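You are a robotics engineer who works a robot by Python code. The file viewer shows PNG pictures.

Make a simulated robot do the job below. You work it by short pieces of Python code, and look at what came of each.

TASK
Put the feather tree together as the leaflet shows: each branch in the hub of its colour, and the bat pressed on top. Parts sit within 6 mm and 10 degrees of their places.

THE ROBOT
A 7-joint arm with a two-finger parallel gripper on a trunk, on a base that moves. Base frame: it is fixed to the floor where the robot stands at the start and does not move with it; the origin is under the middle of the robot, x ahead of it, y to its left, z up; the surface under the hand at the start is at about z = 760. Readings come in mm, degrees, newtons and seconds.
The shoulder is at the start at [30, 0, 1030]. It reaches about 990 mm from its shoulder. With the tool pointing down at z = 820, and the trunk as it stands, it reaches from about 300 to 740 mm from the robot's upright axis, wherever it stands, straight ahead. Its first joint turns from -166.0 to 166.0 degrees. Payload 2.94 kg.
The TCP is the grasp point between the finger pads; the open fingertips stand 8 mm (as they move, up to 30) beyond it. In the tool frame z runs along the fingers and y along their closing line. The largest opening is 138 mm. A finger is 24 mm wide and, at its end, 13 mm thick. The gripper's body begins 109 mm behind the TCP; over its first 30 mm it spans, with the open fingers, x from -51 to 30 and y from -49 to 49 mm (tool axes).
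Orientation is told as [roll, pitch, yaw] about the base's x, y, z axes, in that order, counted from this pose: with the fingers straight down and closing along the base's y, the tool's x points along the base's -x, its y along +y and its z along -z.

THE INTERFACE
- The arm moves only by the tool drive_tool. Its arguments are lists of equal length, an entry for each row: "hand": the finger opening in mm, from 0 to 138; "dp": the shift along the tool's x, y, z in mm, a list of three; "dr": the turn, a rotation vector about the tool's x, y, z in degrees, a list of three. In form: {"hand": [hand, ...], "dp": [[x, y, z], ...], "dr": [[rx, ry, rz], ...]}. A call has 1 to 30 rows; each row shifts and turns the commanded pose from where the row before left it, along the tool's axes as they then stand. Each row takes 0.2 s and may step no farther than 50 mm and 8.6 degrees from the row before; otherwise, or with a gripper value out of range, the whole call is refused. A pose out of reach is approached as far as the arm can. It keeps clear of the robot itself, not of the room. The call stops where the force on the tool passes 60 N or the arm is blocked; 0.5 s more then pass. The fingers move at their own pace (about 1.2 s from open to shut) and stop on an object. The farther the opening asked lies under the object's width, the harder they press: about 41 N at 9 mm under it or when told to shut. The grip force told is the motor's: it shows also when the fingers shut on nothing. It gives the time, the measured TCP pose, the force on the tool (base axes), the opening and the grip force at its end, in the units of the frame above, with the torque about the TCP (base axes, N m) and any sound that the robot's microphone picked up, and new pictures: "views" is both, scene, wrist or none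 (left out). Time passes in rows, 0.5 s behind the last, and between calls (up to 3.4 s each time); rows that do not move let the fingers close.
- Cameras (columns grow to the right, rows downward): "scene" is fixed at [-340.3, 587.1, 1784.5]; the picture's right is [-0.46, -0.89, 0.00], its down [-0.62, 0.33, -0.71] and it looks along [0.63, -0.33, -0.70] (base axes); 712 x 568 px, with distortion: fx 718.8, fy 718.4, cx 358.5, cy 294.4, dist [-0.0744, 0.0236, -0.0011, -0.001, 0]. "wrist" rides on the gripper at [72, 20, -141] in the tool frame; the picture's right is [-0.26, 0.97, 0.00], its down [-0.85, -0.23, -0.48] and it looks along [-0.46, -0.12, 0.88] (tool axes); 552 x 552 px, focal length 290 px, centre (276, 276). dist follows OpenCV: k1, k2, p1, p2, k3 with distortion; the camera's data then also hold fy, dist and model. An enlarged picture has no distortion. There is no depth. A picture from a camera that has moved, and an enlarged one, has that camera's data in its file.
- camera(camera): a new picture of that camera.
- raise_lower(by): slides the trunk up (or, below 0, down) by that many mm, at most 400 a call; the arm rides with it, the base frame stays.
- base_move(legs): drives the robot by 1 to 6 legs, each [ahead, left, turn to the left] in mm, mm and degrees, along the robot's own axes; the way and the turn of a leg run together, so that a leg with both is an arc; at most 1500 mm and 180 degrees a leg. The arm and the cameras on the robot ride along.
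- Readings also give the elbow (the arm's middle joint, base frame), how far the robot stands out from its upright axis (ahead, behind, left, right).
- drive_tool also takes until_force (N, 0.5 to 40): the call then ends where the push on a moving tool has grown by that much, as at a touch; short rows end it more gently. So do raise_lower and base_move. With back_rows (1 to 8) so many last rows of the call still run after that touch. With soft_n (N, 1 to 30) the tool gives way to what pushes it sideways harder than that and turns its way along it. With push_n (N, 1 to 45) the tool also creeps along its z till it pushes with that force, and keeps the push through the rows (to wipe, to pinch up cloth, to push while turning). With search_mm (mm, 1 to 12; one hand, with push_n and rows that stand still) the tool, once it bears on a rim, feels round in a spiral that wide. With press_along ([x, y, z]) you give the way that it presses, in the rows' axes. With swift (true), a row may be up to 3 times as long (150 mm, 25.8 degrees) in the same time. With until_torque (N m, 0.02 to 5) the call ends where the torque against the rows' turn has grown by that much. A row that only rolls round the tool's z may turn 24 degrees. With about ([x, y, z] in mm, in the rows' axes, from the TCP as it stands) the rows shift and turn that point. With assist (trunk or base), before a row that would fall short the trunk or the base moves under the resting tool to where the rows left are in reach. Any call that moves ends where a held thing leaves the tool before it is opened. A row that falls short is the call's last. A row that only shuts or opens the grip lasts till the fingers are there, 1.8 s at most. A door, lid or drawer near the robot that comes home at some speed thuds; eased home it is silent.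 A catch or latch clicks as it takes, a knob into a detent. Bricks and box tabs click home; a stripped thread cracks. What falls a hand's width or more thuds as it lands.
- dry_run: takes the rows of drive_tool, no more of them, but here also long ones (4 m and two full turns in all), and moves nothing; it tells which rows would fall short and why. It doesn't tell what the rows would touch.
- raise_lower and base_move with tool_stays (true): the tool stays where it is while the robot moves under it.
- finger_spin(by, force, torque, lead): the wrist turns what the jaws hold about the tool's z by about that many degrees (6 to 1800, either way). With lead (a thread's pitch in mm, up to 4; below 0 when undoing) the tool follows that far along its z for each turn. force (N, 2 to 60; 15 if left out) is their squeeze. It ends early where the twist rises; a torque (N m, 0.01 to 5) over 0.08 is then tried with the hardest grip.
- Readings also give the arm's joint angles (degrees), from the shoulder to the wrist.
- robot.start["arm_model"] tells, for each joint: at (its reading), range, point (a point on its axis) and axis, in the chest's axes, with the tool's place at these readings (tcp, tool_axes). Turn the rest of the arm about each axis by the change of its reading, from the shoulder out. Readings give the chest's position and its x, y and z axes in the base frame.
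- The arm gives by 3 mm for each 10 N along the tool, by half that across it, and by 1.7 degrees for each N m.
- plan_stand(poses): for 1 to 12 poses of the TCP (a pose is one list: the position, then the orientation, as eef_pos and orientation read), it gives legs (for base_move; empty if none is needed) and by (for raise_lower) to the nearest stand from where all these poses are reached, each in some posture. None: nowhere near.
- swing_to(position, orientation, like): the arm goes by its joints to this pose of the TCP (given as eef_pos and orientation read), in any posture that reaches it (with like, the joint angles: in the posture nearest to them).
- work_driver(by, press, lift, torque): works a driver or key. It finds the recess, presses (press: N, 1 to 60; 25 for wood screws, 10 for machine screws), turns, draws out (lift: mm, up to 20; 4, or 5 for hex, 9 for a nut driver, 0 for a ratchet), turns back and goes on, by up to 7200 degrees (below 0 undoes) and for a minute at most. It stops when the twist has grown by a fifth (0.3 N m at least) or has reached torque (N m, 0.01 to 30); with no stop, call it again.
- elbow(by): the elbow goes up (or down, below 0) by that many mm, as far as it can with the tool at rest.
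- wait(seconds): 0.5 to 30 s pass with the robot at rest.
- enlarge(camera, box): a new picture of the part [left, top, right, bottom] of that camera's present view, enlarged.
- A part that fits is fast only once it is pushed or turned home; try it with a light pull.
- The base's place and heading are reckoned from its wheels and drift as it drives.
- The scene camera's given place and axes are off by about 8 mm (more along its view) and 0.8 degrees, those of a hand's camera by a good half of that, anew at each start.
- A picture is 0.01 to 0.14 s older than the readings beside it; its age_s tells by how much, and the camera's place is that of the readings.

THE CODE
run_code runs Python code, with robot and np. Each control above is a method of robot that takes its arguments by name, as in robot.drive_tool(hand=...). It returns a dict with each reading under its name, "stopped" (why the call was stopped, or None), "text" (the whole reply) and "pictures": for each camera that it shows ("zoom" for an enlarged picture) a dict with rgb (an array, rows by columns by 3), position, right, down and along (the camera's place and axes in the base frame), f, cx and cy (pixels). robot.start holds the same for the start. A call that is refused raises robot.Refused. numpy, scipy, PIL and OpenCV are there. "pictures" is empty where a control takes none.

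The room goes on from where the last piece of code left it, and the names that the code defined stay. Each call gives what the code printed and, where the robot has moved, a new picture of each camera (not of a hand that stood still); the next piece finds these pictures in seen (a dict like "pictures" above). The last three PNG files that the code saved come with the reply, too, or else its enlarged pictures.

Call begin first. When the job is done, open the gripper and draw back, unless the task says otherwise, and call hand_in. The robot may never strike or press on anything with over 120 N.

Request:
begin()

```text
The code runs in /workdir/runs/start0.
time: 0.0
eef_pos: [400.4, -32.6, 1093.1]
orientation: [0.1, 0.0, 0.0]
contact_force: [0.1, 0.6, -0.2]
wrist_torque: [-0.04, 0.01, 0.0]
opening: 138.0
gripper_force: 0.1
joint angles: [7.1, -2.1, 2.0, 101.8, 0.1, 80.3, -5.2]
elbow: [52.6, -1.8, 1391.8]
trunk travel left (down, up): [-250.0, 204.0]
robot x, y, heading: [4.7, 2.6, -0.0]
stands out: [451.0, 283.0, 283.0, 283.0]
chest position: [-0.3, 0.6, 1028.5]
chest axes: [[1.0, 0.0, 0.0], [0.0, 1.0, 0.0], [0.0, 0.0, 1.0]]
at 0 s; pictures: scene, wrist
```

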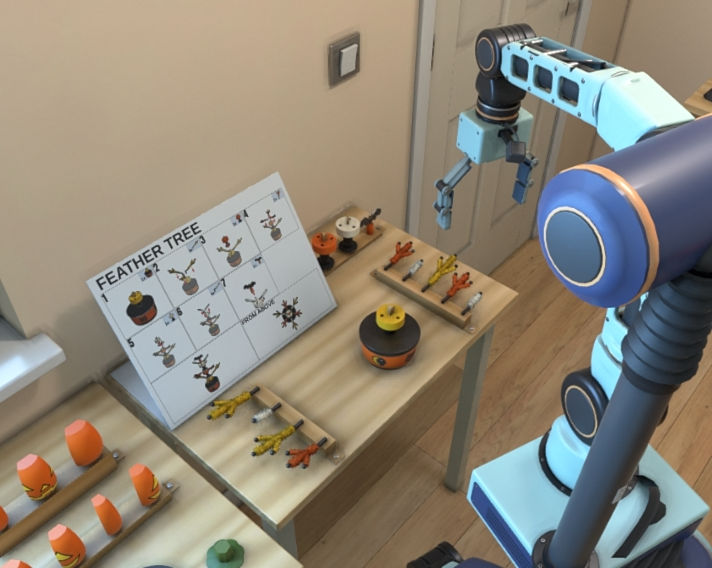

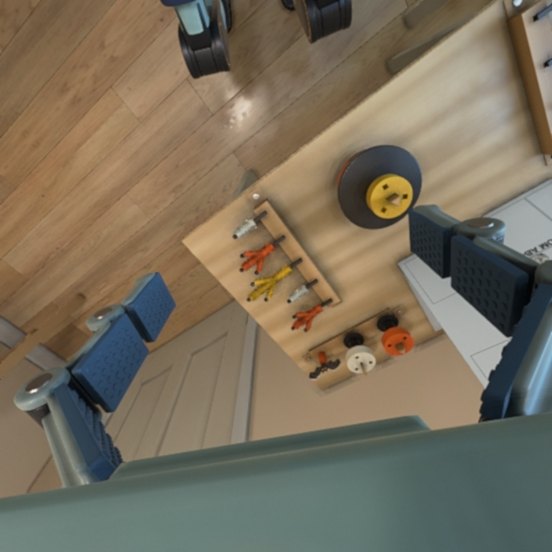

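```python
import json
from PIL import Image
def show(d):
    for k,v in d.items():
        if k=='pictures':
            for c,p in v.items(): print(c,{a:(b if a!='rgb' else b.shape) for a,b in p.items()})
        else: print(k,v)
show(robot.start)
r=robot.enlarge(camera='scene',box=[80,165,350,435])
print(r['text'])
r=robot.enlarge(camera='scene',box=[300,190,500,390])
r=robot.enlarge(camera='scene',box=[190,350,350,490])
```

```text
stopped None
text time: 0.0
eef_pos: [400.4, -32.6, 1093.1]
orientation: [0.1, 0.0, 0.0]
contact_force: [0.1, 0.6, -0.2]
wrist_torque: [-0.04, 0.01, 0.0]
opening: 138.0
gripper_force: 0.1
joint angles: [7.1, -2.1, 2.0, 101.8, 0.1, 80.3, -5.2]
elbow: [52.6, -1.8, 1391.8]
trunk travel left (down, up): [-250.0, 204.0]
robot x, y, heading: [4.7, 2.6, -0.0]
stands out: [451.0, 283.0, 283.0, 283.0]
chest position: [-0.3, 0.6, 1028.5]
chest axes: [[1.0, 0.0, 0.0], [0.0, 1.0, 0.0], [0.0, 0.0, 1.0]]
time 0.0
eef_pos [400.4, -32.6, 1093.1]
orientation [0.1, 0.0, 0.0]
contact_force [0.1, 0.6, -0.2]
wrist_torque [-0.04, 0.01, 0.0]
opening 138.0
gripper_force 0.1
joint angles [7.1, -2.1, 2.0, 101.8, 0.1, 80.3, -5.2]
elbow [52.6, -1.8, 1391.8]
trunk travel left (down, up) [-250.0, 204.0]
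robot x, y, heading [4.7, 2.6, -0.0]
stands out [451.0, 283.0, 283.0, 283.0]
chest position [-0.3, 0.6, 1028.5]
chest axes [[1.0, 0.0, 0.0], [0.0, 1.0, 0.0], [0.0, 0.0, 1.0]]
scene {'position': array([-340.3,  587.1, 1784.5]), 'right': array([-0.4619, -0.887 ,  0.    ]), 'down': array([-0.6241,  0.325 , -0.7106]), 'along': array([ 0.6302, -0.3282, -0.7036]), 'f': 718.8, 'cx': 358.5, 'cy': 294.4, 'fy': 718.4, 'dist': array([-0.0744,  0.0236, -0.0011, -0.001 ,  0.    ]), 'model': 'radial', 'age_s': 0.091, 'rgb': (568, 712, 3)}
wrist {'position': array([ 328. ,  -14. , 1235.1]), 'right': array([0.2628, 0.9649, 0.0012]), 'down': array([ 0.8486, -0.2319,  0.4755]), 'along': array([ 0.459 , -0.124 , -0.8797]), 'f': 290.1, 'cx': 276.0, 'cy': 276.0, 'age_s': 0.094, 'rgb': (552, 552, 3)}
arm_model {'at': [7.13, -2.1, 1.97, 101.77, 0.06, 80.34, -5.17], 'range': [[-164.0, 164.0], [-84.0, 118.0], [-147.0, 147.0], [2.0, 147.0], [-164.0, 164.0], [-115.0, 115.0], [-172.0, 172.0]], 'point': [[30.0, 0.0, -140.0], [30.0, 0.0, 0.0], [26.1, 0.5, 107.9], [50.9, -1.4, 361.0], [166.6, -11.9, 375.9], [400.3, -33.0, 336.0], [400.3, -33.0, 266.0]], 'axis': [[0.0, 0.0, -1.0], [0.1241, 0.9923, 0.0], [-0.0364, 0.0046, 0.9993], [0.0899, 0.9959, -0.0013], [0.9818, -0.0889, -0.1679], [0.0901, 0.9959, -0.0002], [0.0, -0.0002, -1.0]], 'slides': [False, False, False, False, False, False, False], 'tcp': [400.3, -33.1, 64.0], 'tool_axes': [[-1.0, 0.0, 0.0], [0.0, 1.0, -0.0002], [0.0, -0.0002, -1.0]]}
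2.09 times; it has an f, cx and cy of its own
at 0 s; pictures: 002_zoom.png, 003_zoom.png, 004_zoom.png
```

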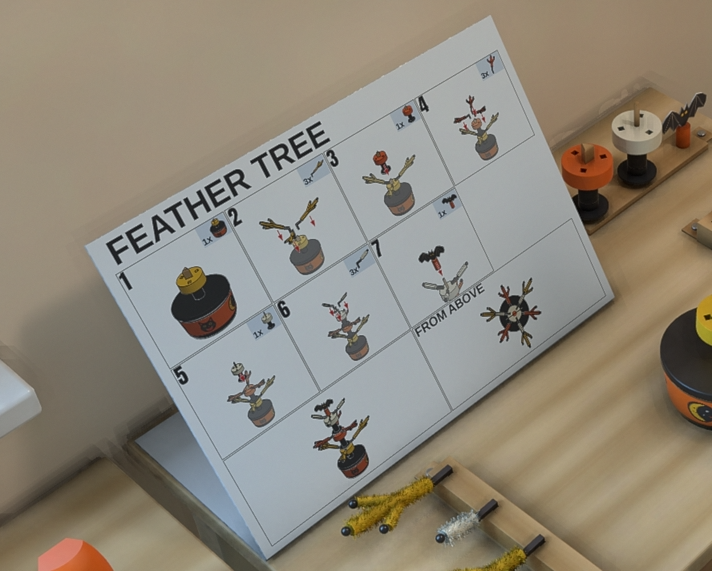

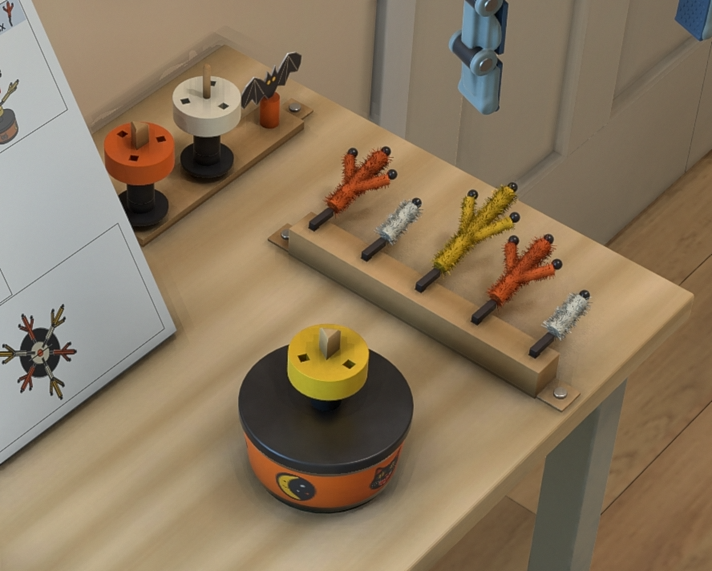

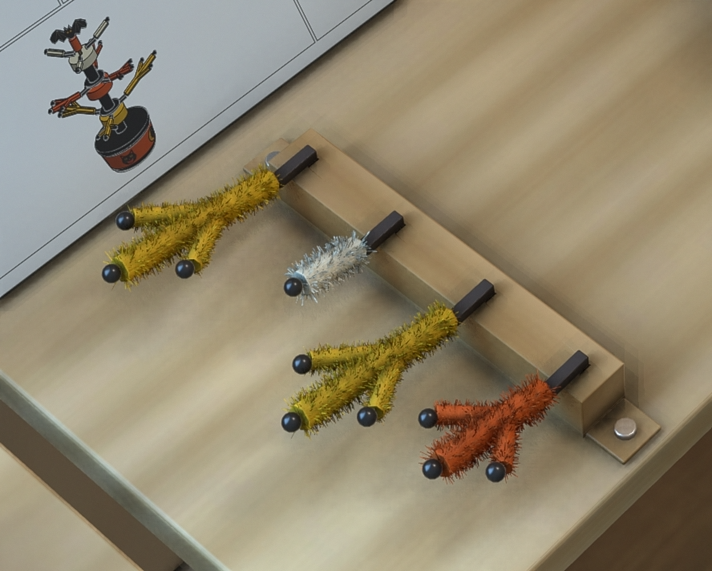

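```python
r=robot.enlarge(camera='scene',box=[95,230,215,335])
r=robot.enlarge(camera='scene',box=[195,180,315,285])
r=robot.enlarge(camera='scene',box=[130,295,250,400])
```

```text
at 0 s; pictures: 005_zoom.png, 006_zoom.png, 007_zoom.png
```

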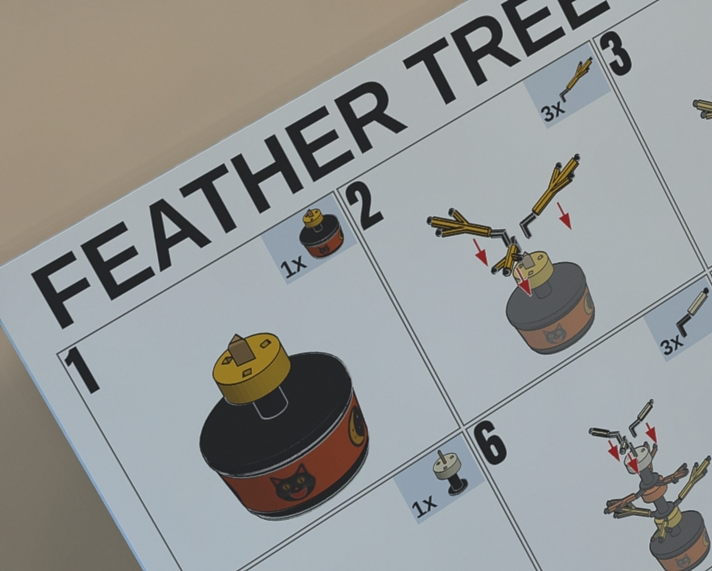

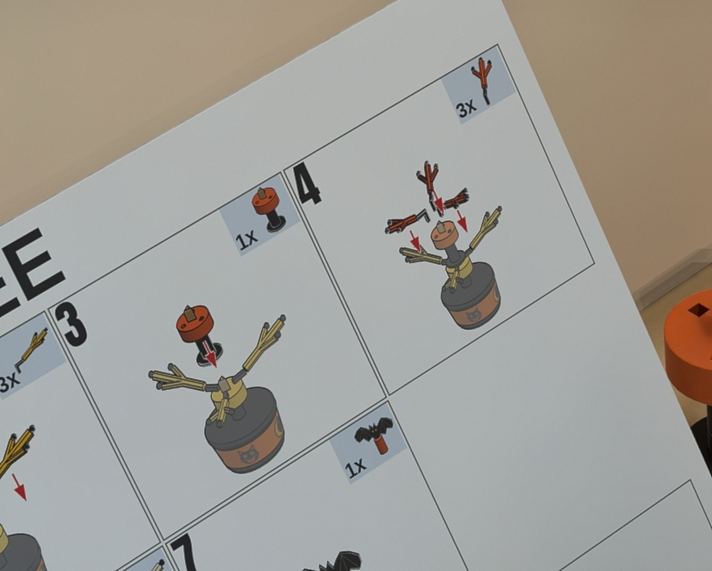

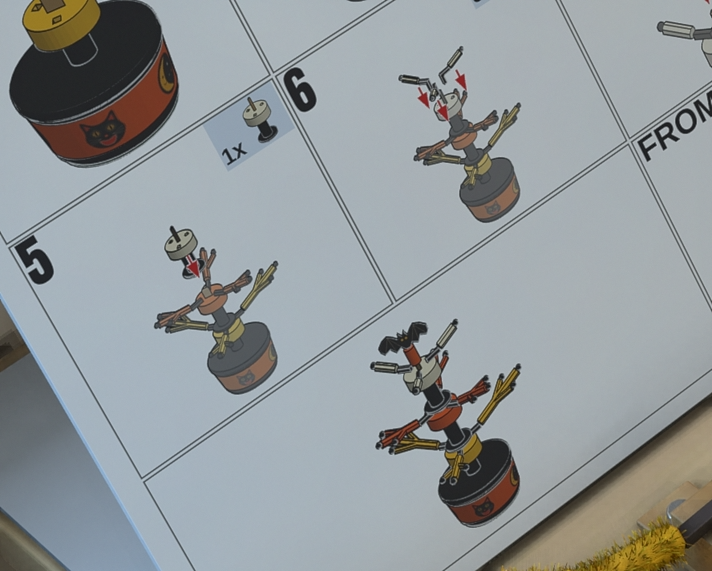

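```python
r=robot.enlarge(camera='scene',box=[225,255,335,345])
r=robot.enlarge(camera='scene',box=[160,335,260,410])
r=robot.enlarge(camera='wrist',box=[280,130,440,390])
```

```text
at 0 s; pictures: 008_zoom.png, 009_zoom.png, 010_zoom.png
```

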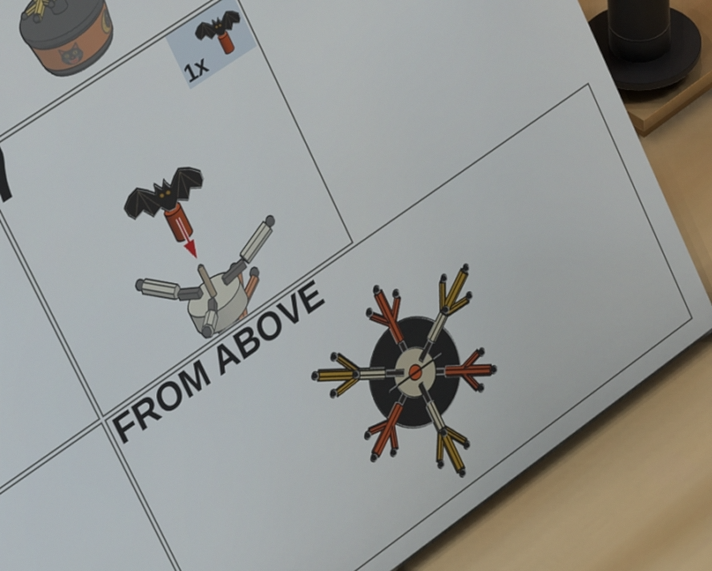

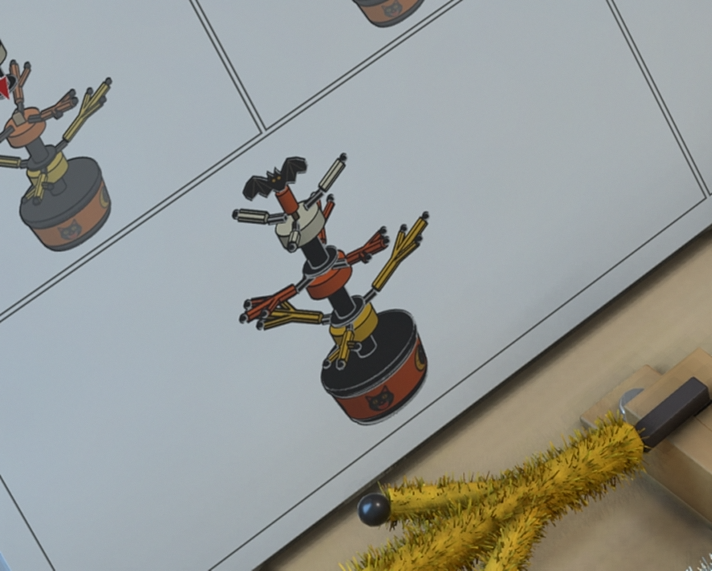

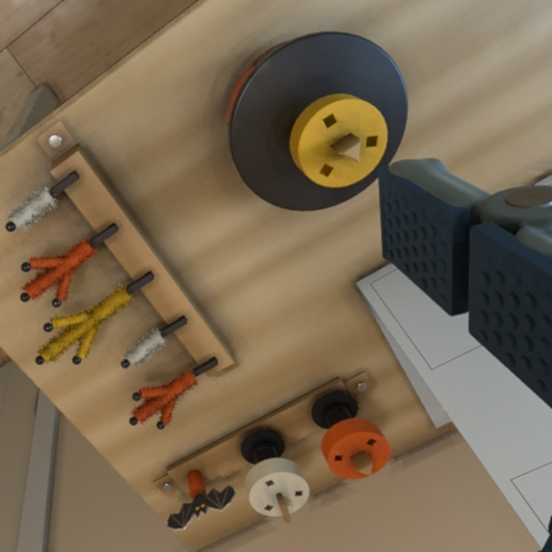

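```python
import cv2, pickle
from scipy.spatial.transform import Rotation as Rot
from scipy.optimize import least_squares
np.set_printoptions(precision=2,suppress=True,linewidth=160)
R0=np.diag([-1.,1,-1])
def rpy2R(o): return Rot.from_euler('xyz',o,degrees=True).as_matrix()@R0
def R2rpy(R): return Rot.from_matrix(R@R0.T).as_euler('xyz',degrees=True)
def camR(c): return np.array([c['right'],c['down'],c['along']],float)
def ray(c,uv):
    uv=np.array(uv,float)
    if c.get('dist') is not None:
        K=np.array([[c['f'],0,c['cx']],[0,c.get('fy',c['f']),c['cy']],[0,0,1]])
        xy=cv2.undistortPoints(uv.reshape(1,1,2),K,np.array(c['dist'],float)).ravel()
    else: xy=np.array([(uv[0]-c['cx'])/c['f'],(uv[1]-c['cy'])/c.get('fy',c['f'])])
    d=camR(c).T@np.array([xy[0],xy[1],1]); return np.array(c['position'],float),d/np.linalg.norm(d)
def onz(c,uv,z):
    o,d=ray(c,uv); return o+d*(z-o[2])/d[2]
def proj(c,P):
    P=np.atleast_2d(np.array(P,float)); q=(P-c['position'])@camR(c).T
    x=q[:,0]/q[:,2]; y=q[:,1]/q[:,2]
    if c.get('dist') is not None:
        k1,k2,p1,p2,k3=c['dist']; r2=x*x+y*y; s=1+k1*r2+k2*r2**2+k3*r2**3
        x,y=x*s+2*p1*x*y+p2*(r2+2*x*x), y*s+p1*(r2+2*y*y)+2*p2*x*y
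    return np.stack([c['f']*x+c['cx'],c.get('fy',c['f'])*y+c['cy']],1)
def tri(obs):
    A=np.zeros((3,3));b=np.zeros(3);rs=[ray(c,uv) for c,uv in obs]
    for o,d in rs:
        M=np.eye(3)-np.outer(d,d);A+=M;b+=M@o
    P=np.linalg.solve(A,b)
    return P,[round(float(np.linalg.norm(np.cross(P-o,d))),2) for o,d in rs]
S0=robot.start['pictures']['scene'];W0=robot.start['pictures']['wrist']
for n,a,b in [('ypeg',(390,309),(394,200)),('opeg',(324,236),(400,348)),('wpin',(348,215),(363,373)),('ytip',(455,256),(249,299)),('corner',(518,293),(183,241)),('screw',(470,330),(256,196))]:
    print(n,*tri([(S0,a),(W0,b)]))
for n,a,z in [('corner2',(278,528),760),('corner3',(372,202),760),('leafL',(172,430),760),('leafR',(337,306),760),('pegL1',(257,388),790),('pegL4',(325,440),790)]:
    print(n,onz(S0,a,z))
print(r['pictures']['zoom'].keys())
```

```text
ypeg [457.76 112.54 835.4 ] [7.62, 7.62]
opeg [744.31 111.18 808.78] [15.12, 15.12]
wpin [779.29  35.65 816.39] [17.31, 17.31]
ytip [ 635.46 -161.05  710.81] [5.22, 5.22]
corner [ 494.45 -252.36  672.06] [5.72, 5.72]
screw [440.88 -81.4  688.43] [1.46, 1.46]
corner2 [181.81 454.39 760.  ]
corner3 [834.37 -60.16 760.  ]
leafL [431.78 544.85 760.  ]
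leafR [567.95 162.41 760.  ]
pegL1 [426.39 387.11 790.  ]
pegL4 [275.06 328.4  790.  ]
dict_keys(['position', 'right', 'down', 'along', 'f', 'cx', 'cy', 'age_s', 'rgb'])
at 0 s; pictures: none, as the robot has not moved
```

```python
LOG=[]
class St: pass
st=St(); st.p=np.array(robot.start['eef_pos'],float); st.R=rpy2R(robot.start['orientation']); st.hand=138; st.last=robot.start
def upd(r):
    st.p=np.array(r['eef_pos'],float); st.R=rpy2R(r['orientation']); st.last=r; return r
def brief(r):
    print('t',r['time'],'pos',r['eef_pos'],'ori',r['orientation'],'F',r['contact_force'],'T',r['wrist_torque'],'open',r['opening'],'gf',r['gripper_force'],'stopped',r['stopped'])
    for l in r['text'].split('\n'):
        if not any(l.startswith(k) for k in ['time','eef_pos','orientation','contact_force','wrist_torque','opening','gripper_force','joint angles','elbow','trunk travel','robot x','stands out','chest']): print('   >',l)
def rows_to(p0,Ra,p1,Rb,step=35,astep=7,nmin=1):
    rv=Rot.from_matrix(Ra.T@Rb).as_rotvec(degrees=True)
    n=int(max(nmin,np.ceil(np.linalg.norm(p1-p0)/step),np.ceil(np.linalg.norm(rv)/astep)))
    dp=[];dr=[];R=Ra.copy();dR=Rot.from_rotvec(rv/n,degrees=True).as_matrix()
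    for i in range(n):
        dp.append((R.T@(p1-p0)/n).tolist());dr.append((rv/n).tolist());R=R@dR
    return dp,dr
def goto(p,o=None,hand=None,step=35,astep=7,views='none',quiet=False,still=0,**kw):
    p=np.array(p,float)
    Rb=st.R if o is None else (np.array(o) if np.shape(o)==(3,3) else rpy2R(o))
    if hand is not None: st.hand=hand
    dp,dr=rows_to(st.p,st.R,p,Rb,step,astep)
    dp+= [[0,0,0]]*still; dr+=[[0,0,0]]*still
    while dp:
        a,b=dp[:30],dr[:30];dp,dr=dp[30:],dr[30:]
        k=dict(kw)
        if views!='none' and not dp: k['views']=views
        r=upd(robot.drive_tool(hand=[st.hand]*len(a),dp=a,dr=b,**k))
        if r['stopped']: break
    if not quiet or r['stopped']: brief(r)
    return r
def dry(p,o):
    dp,dr=rows_to(st.p,st.R,np.array(p,float),rpy2R(o),100,20)
    r=robot.dry_run(hand=[st.hand]*len(dp),dp=dp,dr=dr); print(r['text'])
V={}
def snap(name,cam='wrist'):
    c=robot.camera(camera=cam)['pictures'][cam]; c['tp']=st.p.copy(); c['tR']=st.R.copy(); V[name]=c; return c
def save(name,img,scale=1):
    im=Image.fromarray(np.asarray(img))
    if scale!=1: im=im.resize((int(im.width*scale),int(im.height*scale)),Image.LANCZOS)
    im.save(name+'.png')
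W0['tp']=st.p.copy();W0['tR']=st.R.copy();V['w0']=W0
print(onz(S0,(518,293),760))
goto([400,100,1093],[0,0,20]); snap('w1')
goto([330,300,1093],[0,0,20]); snap('w2')
save('a1',V['w1']['rgb'],1.5);save('a2',V['w2']['rgb'],1.5)
```

```text
[ 430.65 -180.99  760.  ]
t 1.3 pos [397.9, 102.3, 1093.3] ori [-0.1, 0.2, 20.1] F [0.3, 1.0, 0.4] T [-0.01, -0.03, 0.02] open 138.0 gf 0.2 stopped None
   > joints allow a turn about the tool's z of: [170.0, -160.0]
t 2.9 pos [330.4, 300.5, 1092.5] ori [-0.3, -0.2, 19.8] F [0.2, 0.1, 0.6] T [-0.02, 0.01, -0.01] open 138.0 gf 0.1 stopped None
   > joints allow a turn about the tool's z of: [140.0, -200.0]
at 3 s; pictures: scene, wrist, a1.png, a2.png
```

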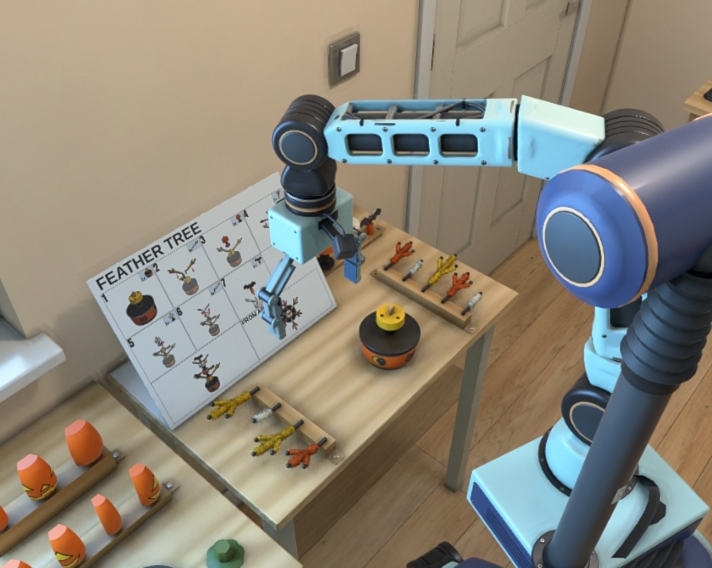

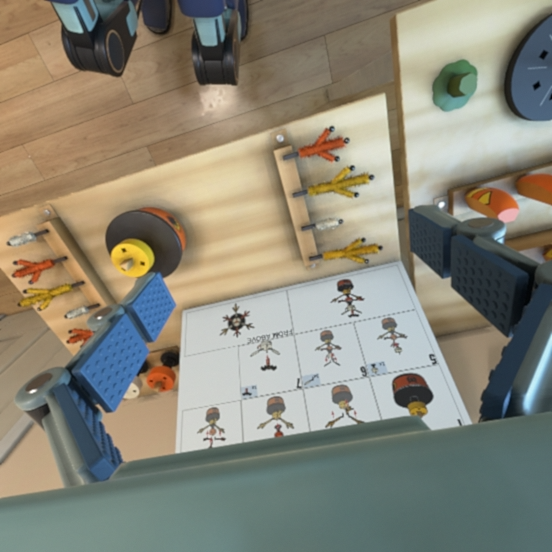

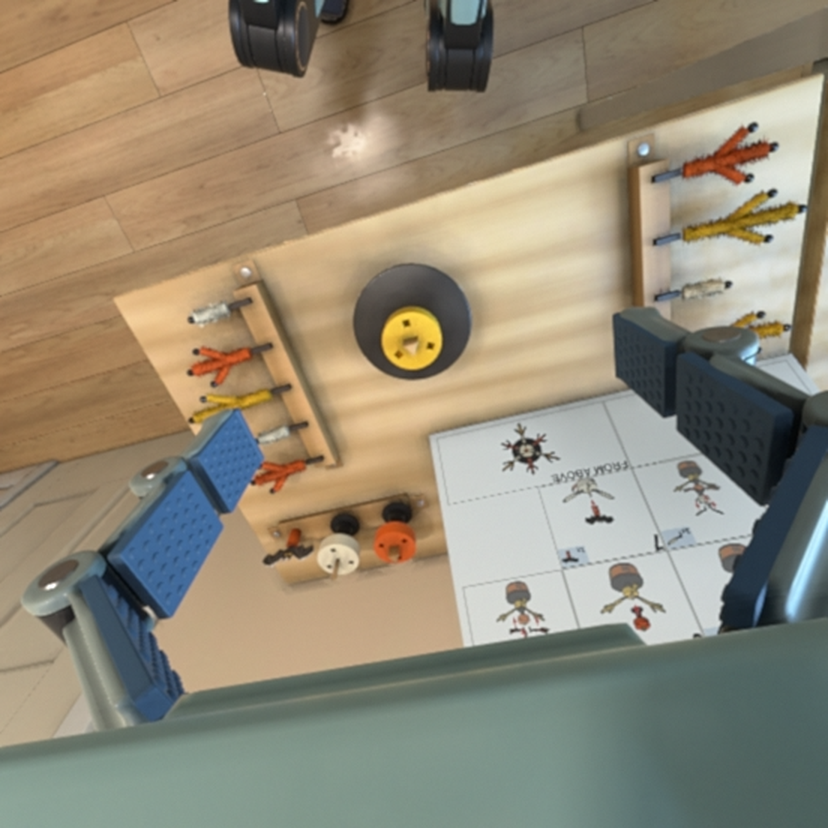

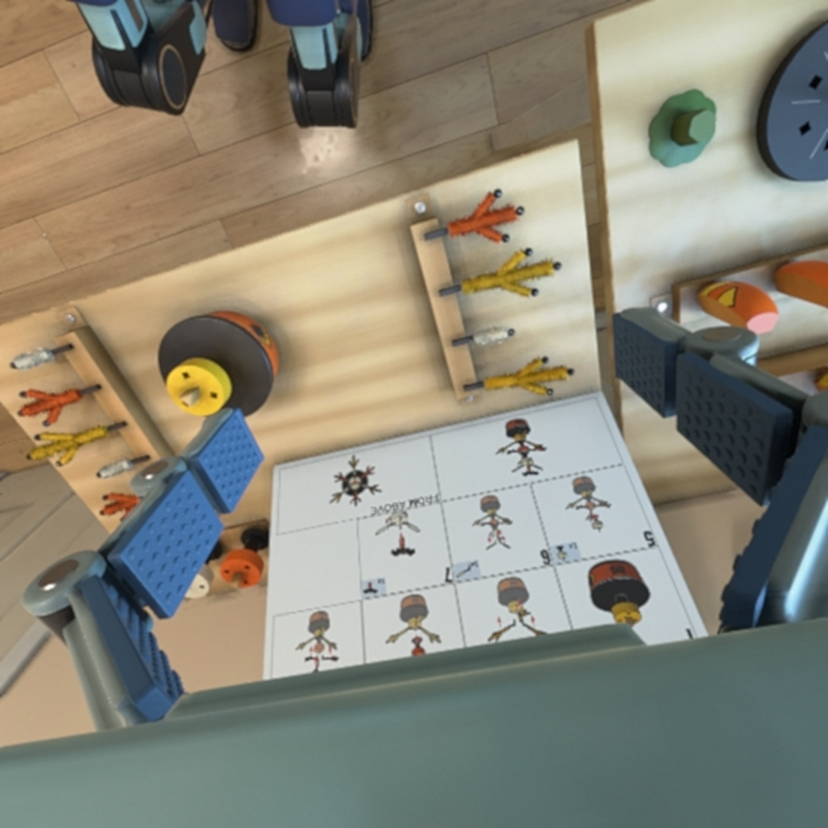

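```python
def zoom(box,cam='wrist',name=None):
    c=robot.enlarge(camera=cam,box=[int(round(b)) for b in box])['pictures']['zoom']
    c['tp']=st.p.copy(); c['tR']=st.R.copy(); c['cam']=cam
    if name: V[name]=c
    return c
a=zoom([195,280,290,375]); save('a1',a['rgb'][::-1,::-1],1.6)
a=zoom([300,265,395,360]); save('a2',a['rgb'][::-1,::-1],1.6)
a=zoom([360,350,455,445]); save('a3',a['rgb'][::-1,::-1],1.6)
print(a['rgb'].shape,a['f'],a['cx'],a['cy'],a['along'])
```

```text
(552, 552, 3) 1685.9 -488.1 -430.0 [ 0.48  0.03 -0.88]
at 3 s; pictures: a1.png, a2.png, a3.png
```

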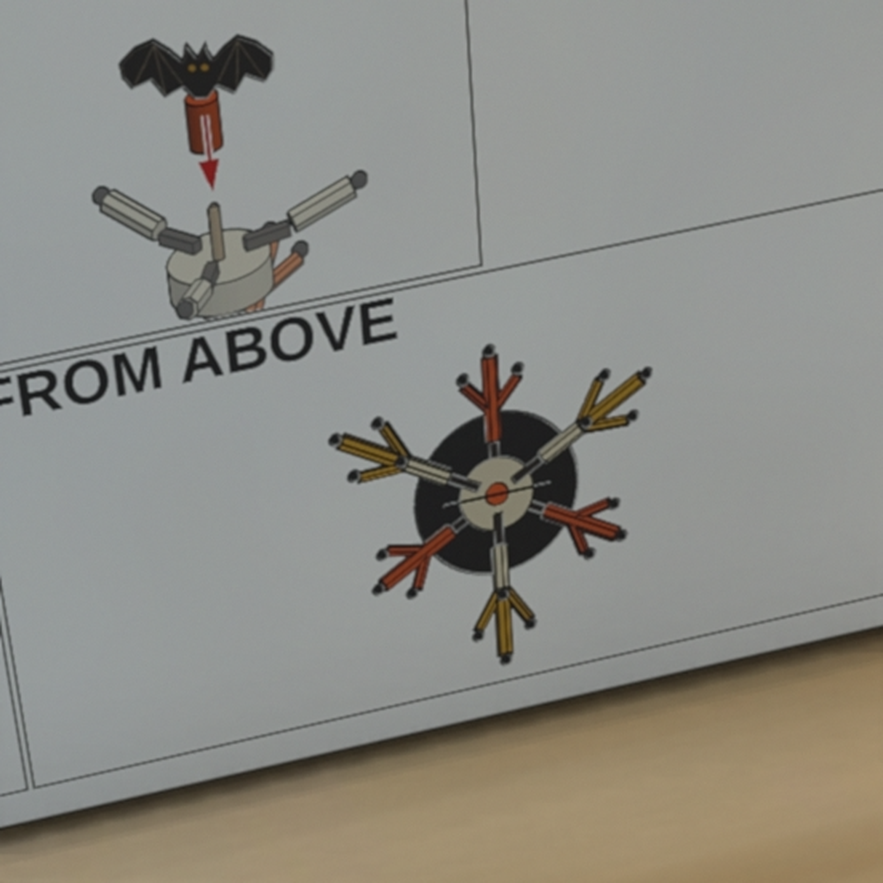

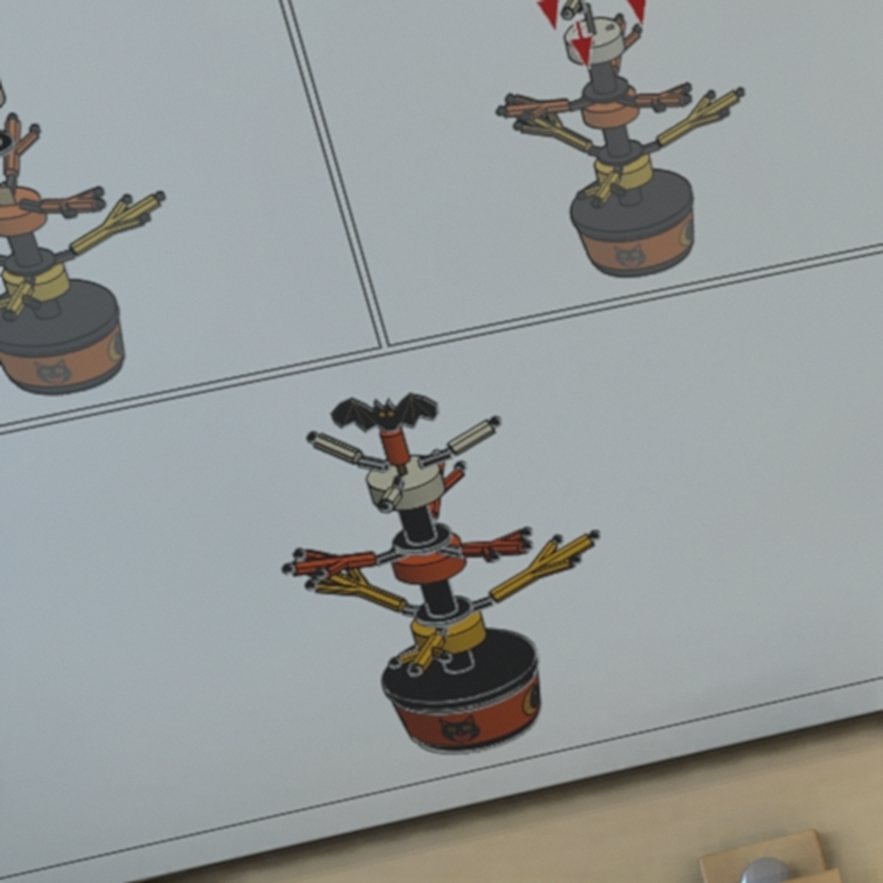

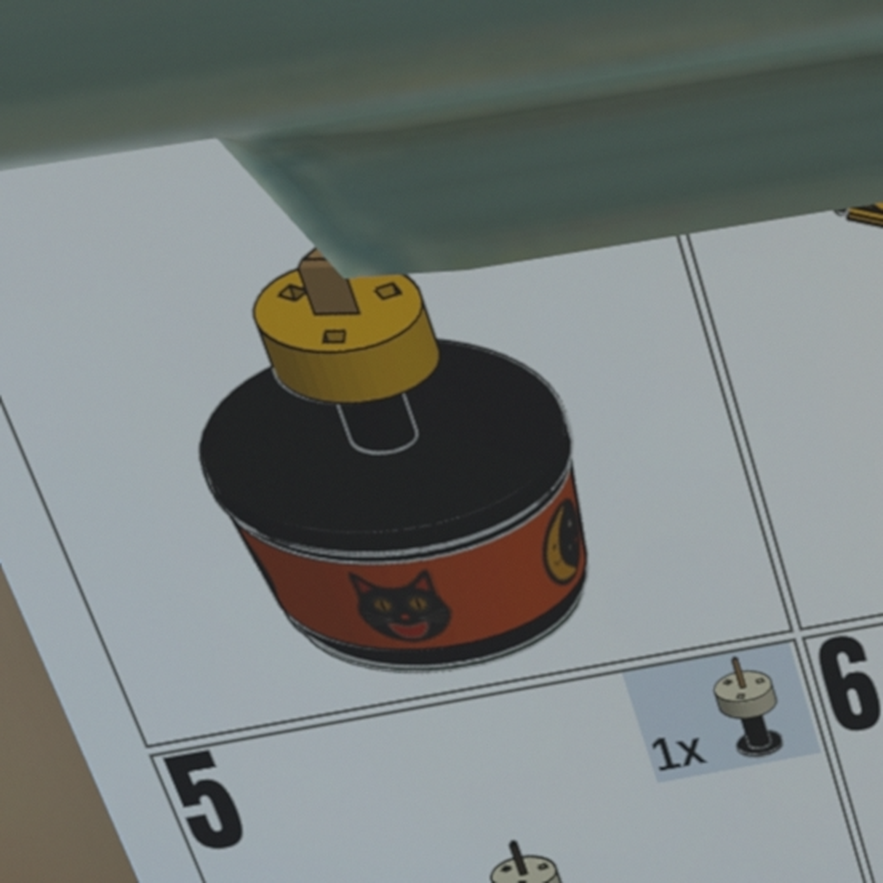

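```python
for k in ['w0','w1','w2']:
    c=V[k]; print(k,c['tR'].T@(c['position']-c['tp']), (camR(c)@c['tR']).round(4).tolist(),c['f'])
def s(u,v): return (u/1.5,v/1.5)
print('ypeg',*tri([(V['w0'],(394,200)),(V['w1'],s(411,347)),(V['w2'],s(187,397))]))
print('screwR',*tri([(V['w0'],(256,196)),(V['w1'],s(245,272)),(V['w2'],s(70,318))]))
print('screwL',*tri([(V['w1'],s(643,149)),(V['w2'],s(420,207))]))
print('leafR',*tri([(V['w0'],(397,263)),(V['w1'],s(429,436)),(V['w2'],s(273,465))]))
print('leafL',*tri([(V['w1'],s(792,354)),(V['w2'],s(601,392))]))
print('tipO',*tri([(V['w1'],s(775,146)),(V['w2'],s(521,210))]))
print('tipY',*tri([(V['w1'],s(803,208)),(V['w2'],s(558,265))]))
print('elbO',*tri([(V['w1'],s(654,180)),(V['w2'],s(427,236))]))
print('corner',*tri([(V['w1'],s(823,75)),(V['w2'],s(578,140))]))
print('opeg',*tri([(V['w0'],(400,349)),(V['w1'],s(395,552)),(V['w2'],s(238,579))]))
print('wpin',*tri([(V['w0'],(363,373)),(V['w1'],s(334,577))]))
print(st.last['text'])
```

```text
w0 [  72.4    18.85 -141.97] [[-0.2628, 0.9649, 0.0005], [-0.8486, -0.2311, -0.4759], [-0.459, -0.1255, 0.8795]] 290.1
w1 [  73.14   16.86 -140.58] [[-0.2636, 0.9645, 0.0003], [-0.8491, -0.2319, -0.4747], [-0.4578, -0.1253, 0.8801]] 290.1
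w2 [  71.38   18.65 -142.05] [[-0.2621, 0.965, 0.0001], [-0.8505, -0.231, -0.4725], [-0.4559, -0.124, 0.8814]] 290.1
ypeg [448.17 101.24 880.69] [1.37, 0.91, 1.16]
screwR [422.45 -74.16 765.56] [2.13, 2.01, 1.24]
screwL [280.47 300.19 764.8 ] [0.15, 0.15]
leafR [602.   135.04 767.13] [1.69, 0.82, 2.03]
leafL [459.2  529.57 770.39] [0.26, 0.26]
tipO [273.36 388.84 809.6 ] [0.14, 0.14]
tipY [316.06 430.7  815.32] [0.12, 0.12]
elbO [304.49 309.   785.03] [0.38, 0.38]
corner [212.98 441.15 758.4 ] [0.33, 0.33]
opeg [727.38 103.25 844.61] [2.9, 2.03, 0.9]
wpin [752.72  31.4  863.12] [0.32, 0.32]
time: 2.9
eef_pos: [330.4, 300.5, 1092.5]
orientation: [-0.3, -0.2, 19.8]
contact_force: [0.2, 0.1, 0.6]
wrist_torque: [-0.02, 0.01, -0.01]
opening: 138.0
gripper_force: 0.1
joint angles: [-20.5, 7.1, 27.4, 92.2, -3.6, 81.6, 28.5]
elbow: [90.9, 40.9, 1380.9]
joints allow a turn about the tool's z of: [140.0, -200.0]
trunk travel left (down, up): [-250.0, 204.0]
robot x, y, heading: [4.7, 2.6, -0.0]
stands out: [384.0, 283.0, 390.0, 283.0]
chest position: [-0.3, 0.6, 1028.5]
chest axes: [[1.0, 0.0, 0.0001], [0.0, 1.0, 0.0001], [-0.0001, -0.0001, 1.0]]
at 3 s; pictures: none, as the robot has not moved
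```

```python
import time
def hires(name,n=3,rows=None):
    w=552//n; out=np.zeros((552*n,552*n,3),np.uint8); c0=None
    for j in range(n):
        if rows is not None and j not in rows: continue
        for i in range(n):
            c=zoom([i*w,j*w,(i+1)*w,(j+1)*w])
            out[j*552:(j+1)*552,i*552:(i+1)*552]=c['rgb']
            if c0 is None: c0=dict(c); c0['cx']+=i*552; c0['cy']+=j*552
            elif abs(c['cx']+i*552-c0['cx'])>0.2 or np.abs(c['position']-c0['position']).max()>0.01: print('diff',c['cx'],c['cy'],c['position'],c0['position'])
    c0['rgb']=out; V[name]=c0; return c0
t=time.time()
c=hires('h0'); print(time.time()-t,c['f'],c['cx'],c['cy'],c['position'],V['w2']['position'])
save('a1',c['rgb'],0.7)
r=robot.wait(seconds=0.5);brief(r)
c=snap('x');print(c['position'],c['along'])
```

```text
8.411216974258423 870.4 828.0 828.0 [ 256.2  294.4 1234.2] [ 256.2  294.4 1234.2]
t 3.4 pos [330.8, 300.2, 1092.3] ori [0.1, -0.1, 19.9] F [0.4, 0.5, 0.5] T [-0.01, -0.01, -0.01] open 138.0 gf 0.1 stopped None
   > mean force: [-0.08, -0.01, -0.32]
[ 256.7  292.4 1234.1] [ 0.48  0.04 -0.88]
at 3 s; pictures: scene, wrist, a1.png
```

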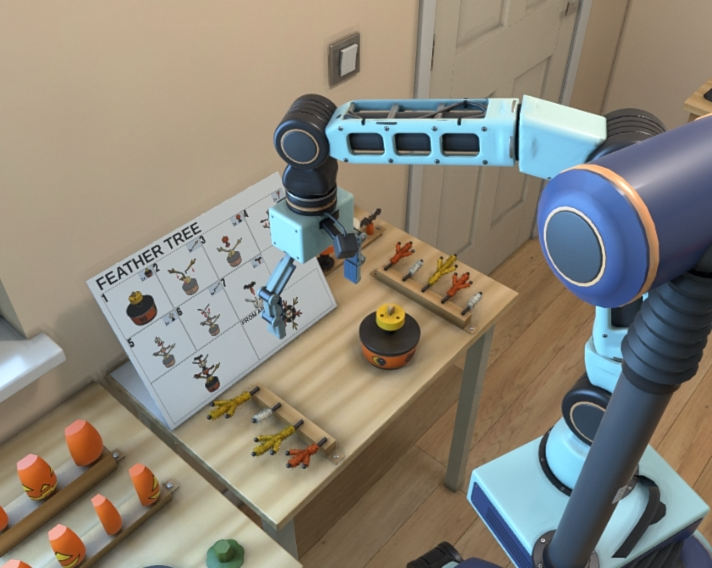

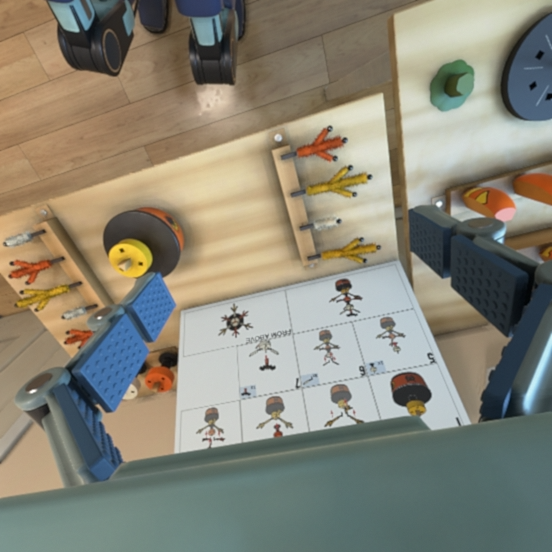

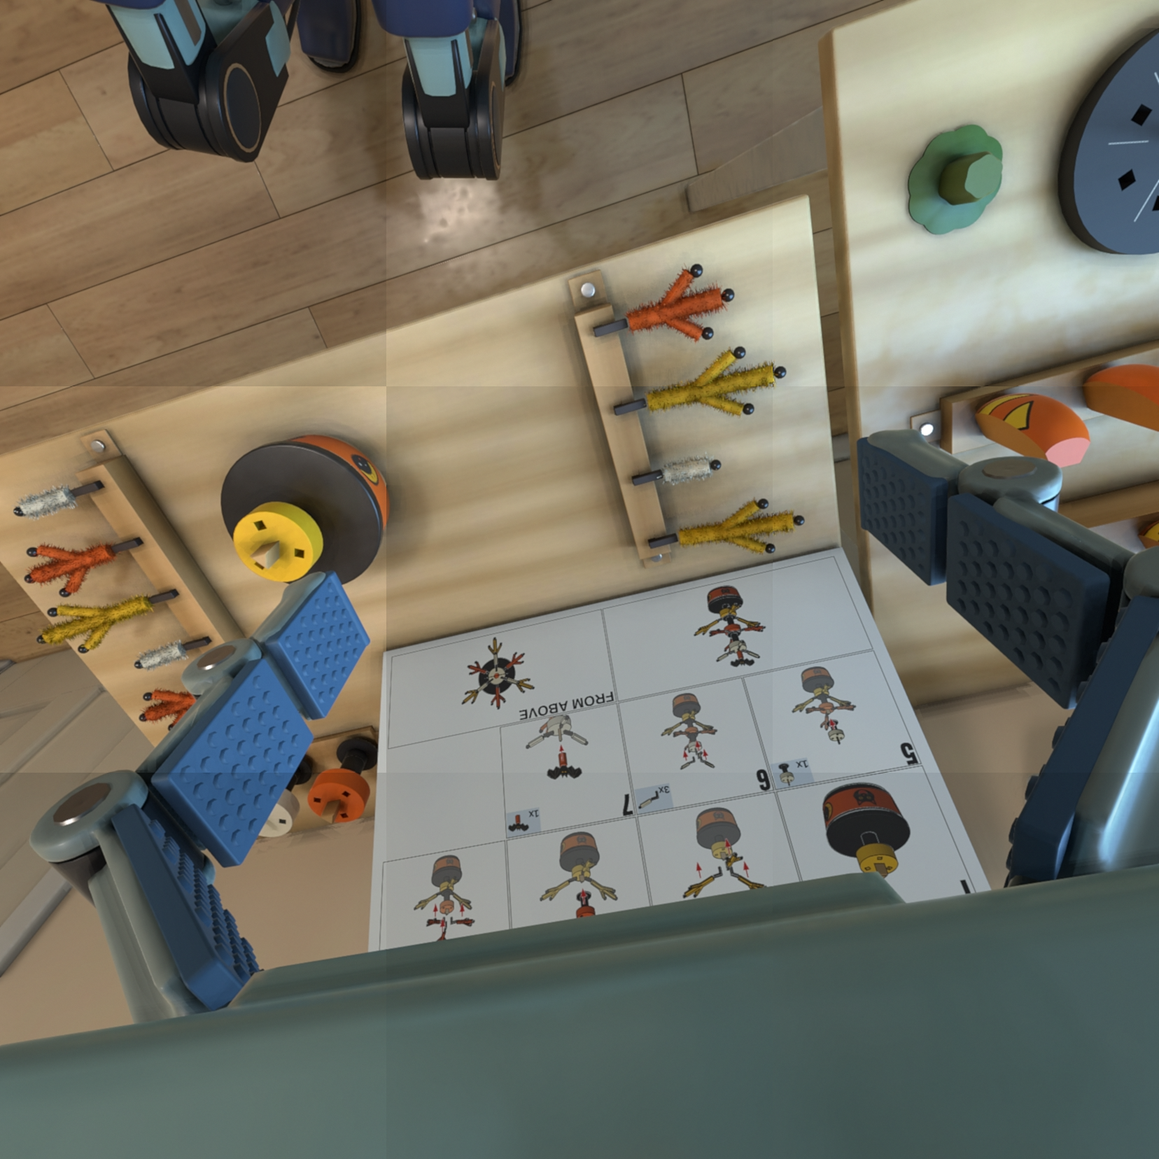

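```python
for i in range(6):
    r=upd(robot.wait(seconds=0.5)); c=snap('x')
    print(r['time'],r['eef_pos'],r['orientation'],c['position'],c['along'].tolist(),c['tR'].T@(c['position']-c['tp']),r['joint angles'],r['chest position'])
```

```text
3.9 [330.8, 300.1, 1092.3] [0.1, -0.1, 19.9] [ 256.7  292.3 1234.1] [0.4765, 0.0393, -0.8783] [  72.08   18.14 -141.89] [-20.2, 6.9, 27.3, 92.4, -3.2, 81.3, 28.1] [-0.3, 0.6, 1028.5]
4.4 [330.8, 300.1, 1092.3] [0.1, -0.1, 19.9] [ 256.7  292.3 1234.1] [0.4766, 0.0393, -0.8783] [  72.08   18.14 -141.89] [-20.2, 6.9, 27.3, 92.4, -3.2, 81.3, 28.1] [-0.3, 0.6, 1028.5]
5.0 [330.8, 300.1, 1092.3] [0.1, -0.1, 19.9] [ 256.7  292.3 1234.1] [0.4765, 0.0393, -0.8783] [  72.08   18.14 -141.89] [-20.2, 6.9, 27.3, 92.4, -3.2, 81.3, 28.1] [-0.3, 0.6, 1028.5]
5.5 [330.8, 300.1, 1092.3] [0.1, -0.1, 19.9] [ 256.7  292.3 1234.1] [0.4766, 0.0393, -0.8783] [  72.08   18.14 -141.89] [-20.2, 6.9, 27.3, 92.4, -3.2, 81.3, 28.1] [-0.3, 0.6, 1028.5]
6.0 [330.8, 300.1, 1092.3] [0.1, -0.1, 19.9] [ 256.7  292.3 1234.1] [0.4765, 0.0393, -0.8783] [  72.08   18.14 -141.89] [-20.2, 6.9, 27.3, 92.4, -3.2, 81.3, 28.1] [-0.3, 0.6, 1028.5]
6.5 [330.8, 300.1, 1092.3] [0.1, -0.1, 19.9] [ 256.7  292.3 1234.1] [0.4765, 0.0393, -0.8783] [  72.08   18.14 -141.89] [-20.2, 6.9, 27.3, 92.4, -3.2, 81.3, 28.1] [-0.3, 0.6, 1028.5]
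at 6 s; pictures: scene, wrist
```

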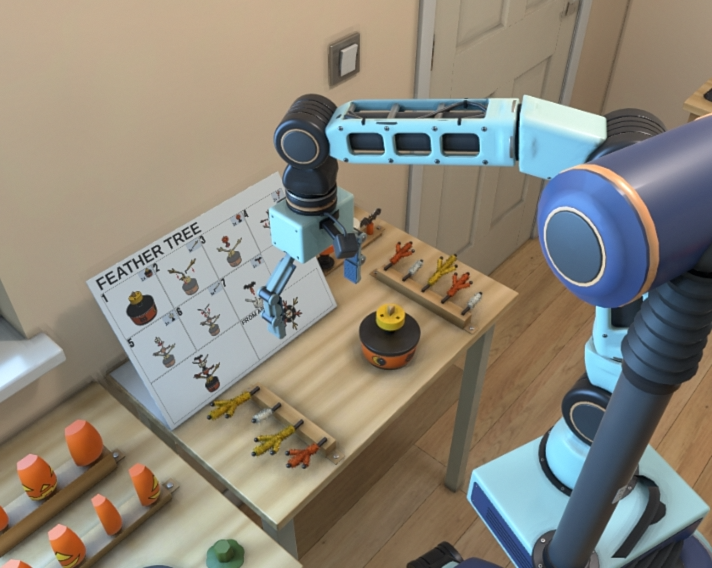

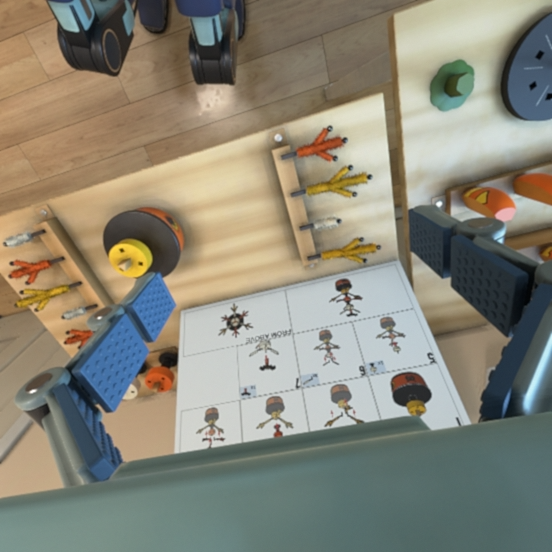

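```python
def settle(s=0.8):
    return upd(robot.wait(seconds=s))
def view(name,p,o,n=3,rows=(0,1,2)):
    r=goto(p,o,quiet=True)
    if r['stopped']: raise Exception('stopped')
    r=settle(1.0); c=hires(name,n,rows); c['j']=r['joint angles']; c['chest']=r['chest position']
    print(name,r['eef_pos'],r['orientation'],r['joint angles'],c['tR'].T@(c['position']-c['tp']))
    return c
c=hires('h0'); c['j']=st.last['joint angles']
view('h1',[380,220,1040],[0,0,75])
view('h2',[440,150,1040],[0,0,140])
view('h3',[400,150,1040],[0,0,20])
view('h4',[400,250,1040],[0,0,-40])
view('h5',[430,200,1040],[0,0,-100])
save('a1',V['h2']['rgb'],0.5);save('a2',V['h4']['rgb'],0.5);save('a3',V['h5']['rgb'],0.5)
```

```text
h1 [381.1, 219.2, 1041.7] [-0.2, 0.0, 74.9] [-9.3, 6.0, 24.7, 101.8, -2.8, 72.6, -40.3] [  74.23   19.35 -141.27]
h2 [440.0, 147.6, 1042.2] [0.1, -0.2, 140.2] [1.8, 10.1, 24.6, 97.2, -4.3, 73.8, -116.6] [  72.32   19.51 -138.72]
h3 [400.8, 150.7, 1038.1] [0.0, -0.2, 19.9] [-6.2, 3.7, 16.8, 104.6, -1.2, 71.8, 3.4] [  71.11   20.18 -141.65]
h4 [398.7, 249.5, 1038.7] [-0.2, -0.1, -40.0] [-18.7, 11.1, 17.9, 95.8, -3.7, 73.9, 77.3] [  72.52   18.86 -142.29]
h5 [432.3, 201.5, 1040.8] [-0.1, 0.0, -100.1] [-19.1, 11.3, 8.7, 94.7, -1.7, 74.1, 128.1] [  70.46   19.5  -141.53]
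at 24 s; pictures: scene, wrist, a1.png, a2.png, a3.png
```

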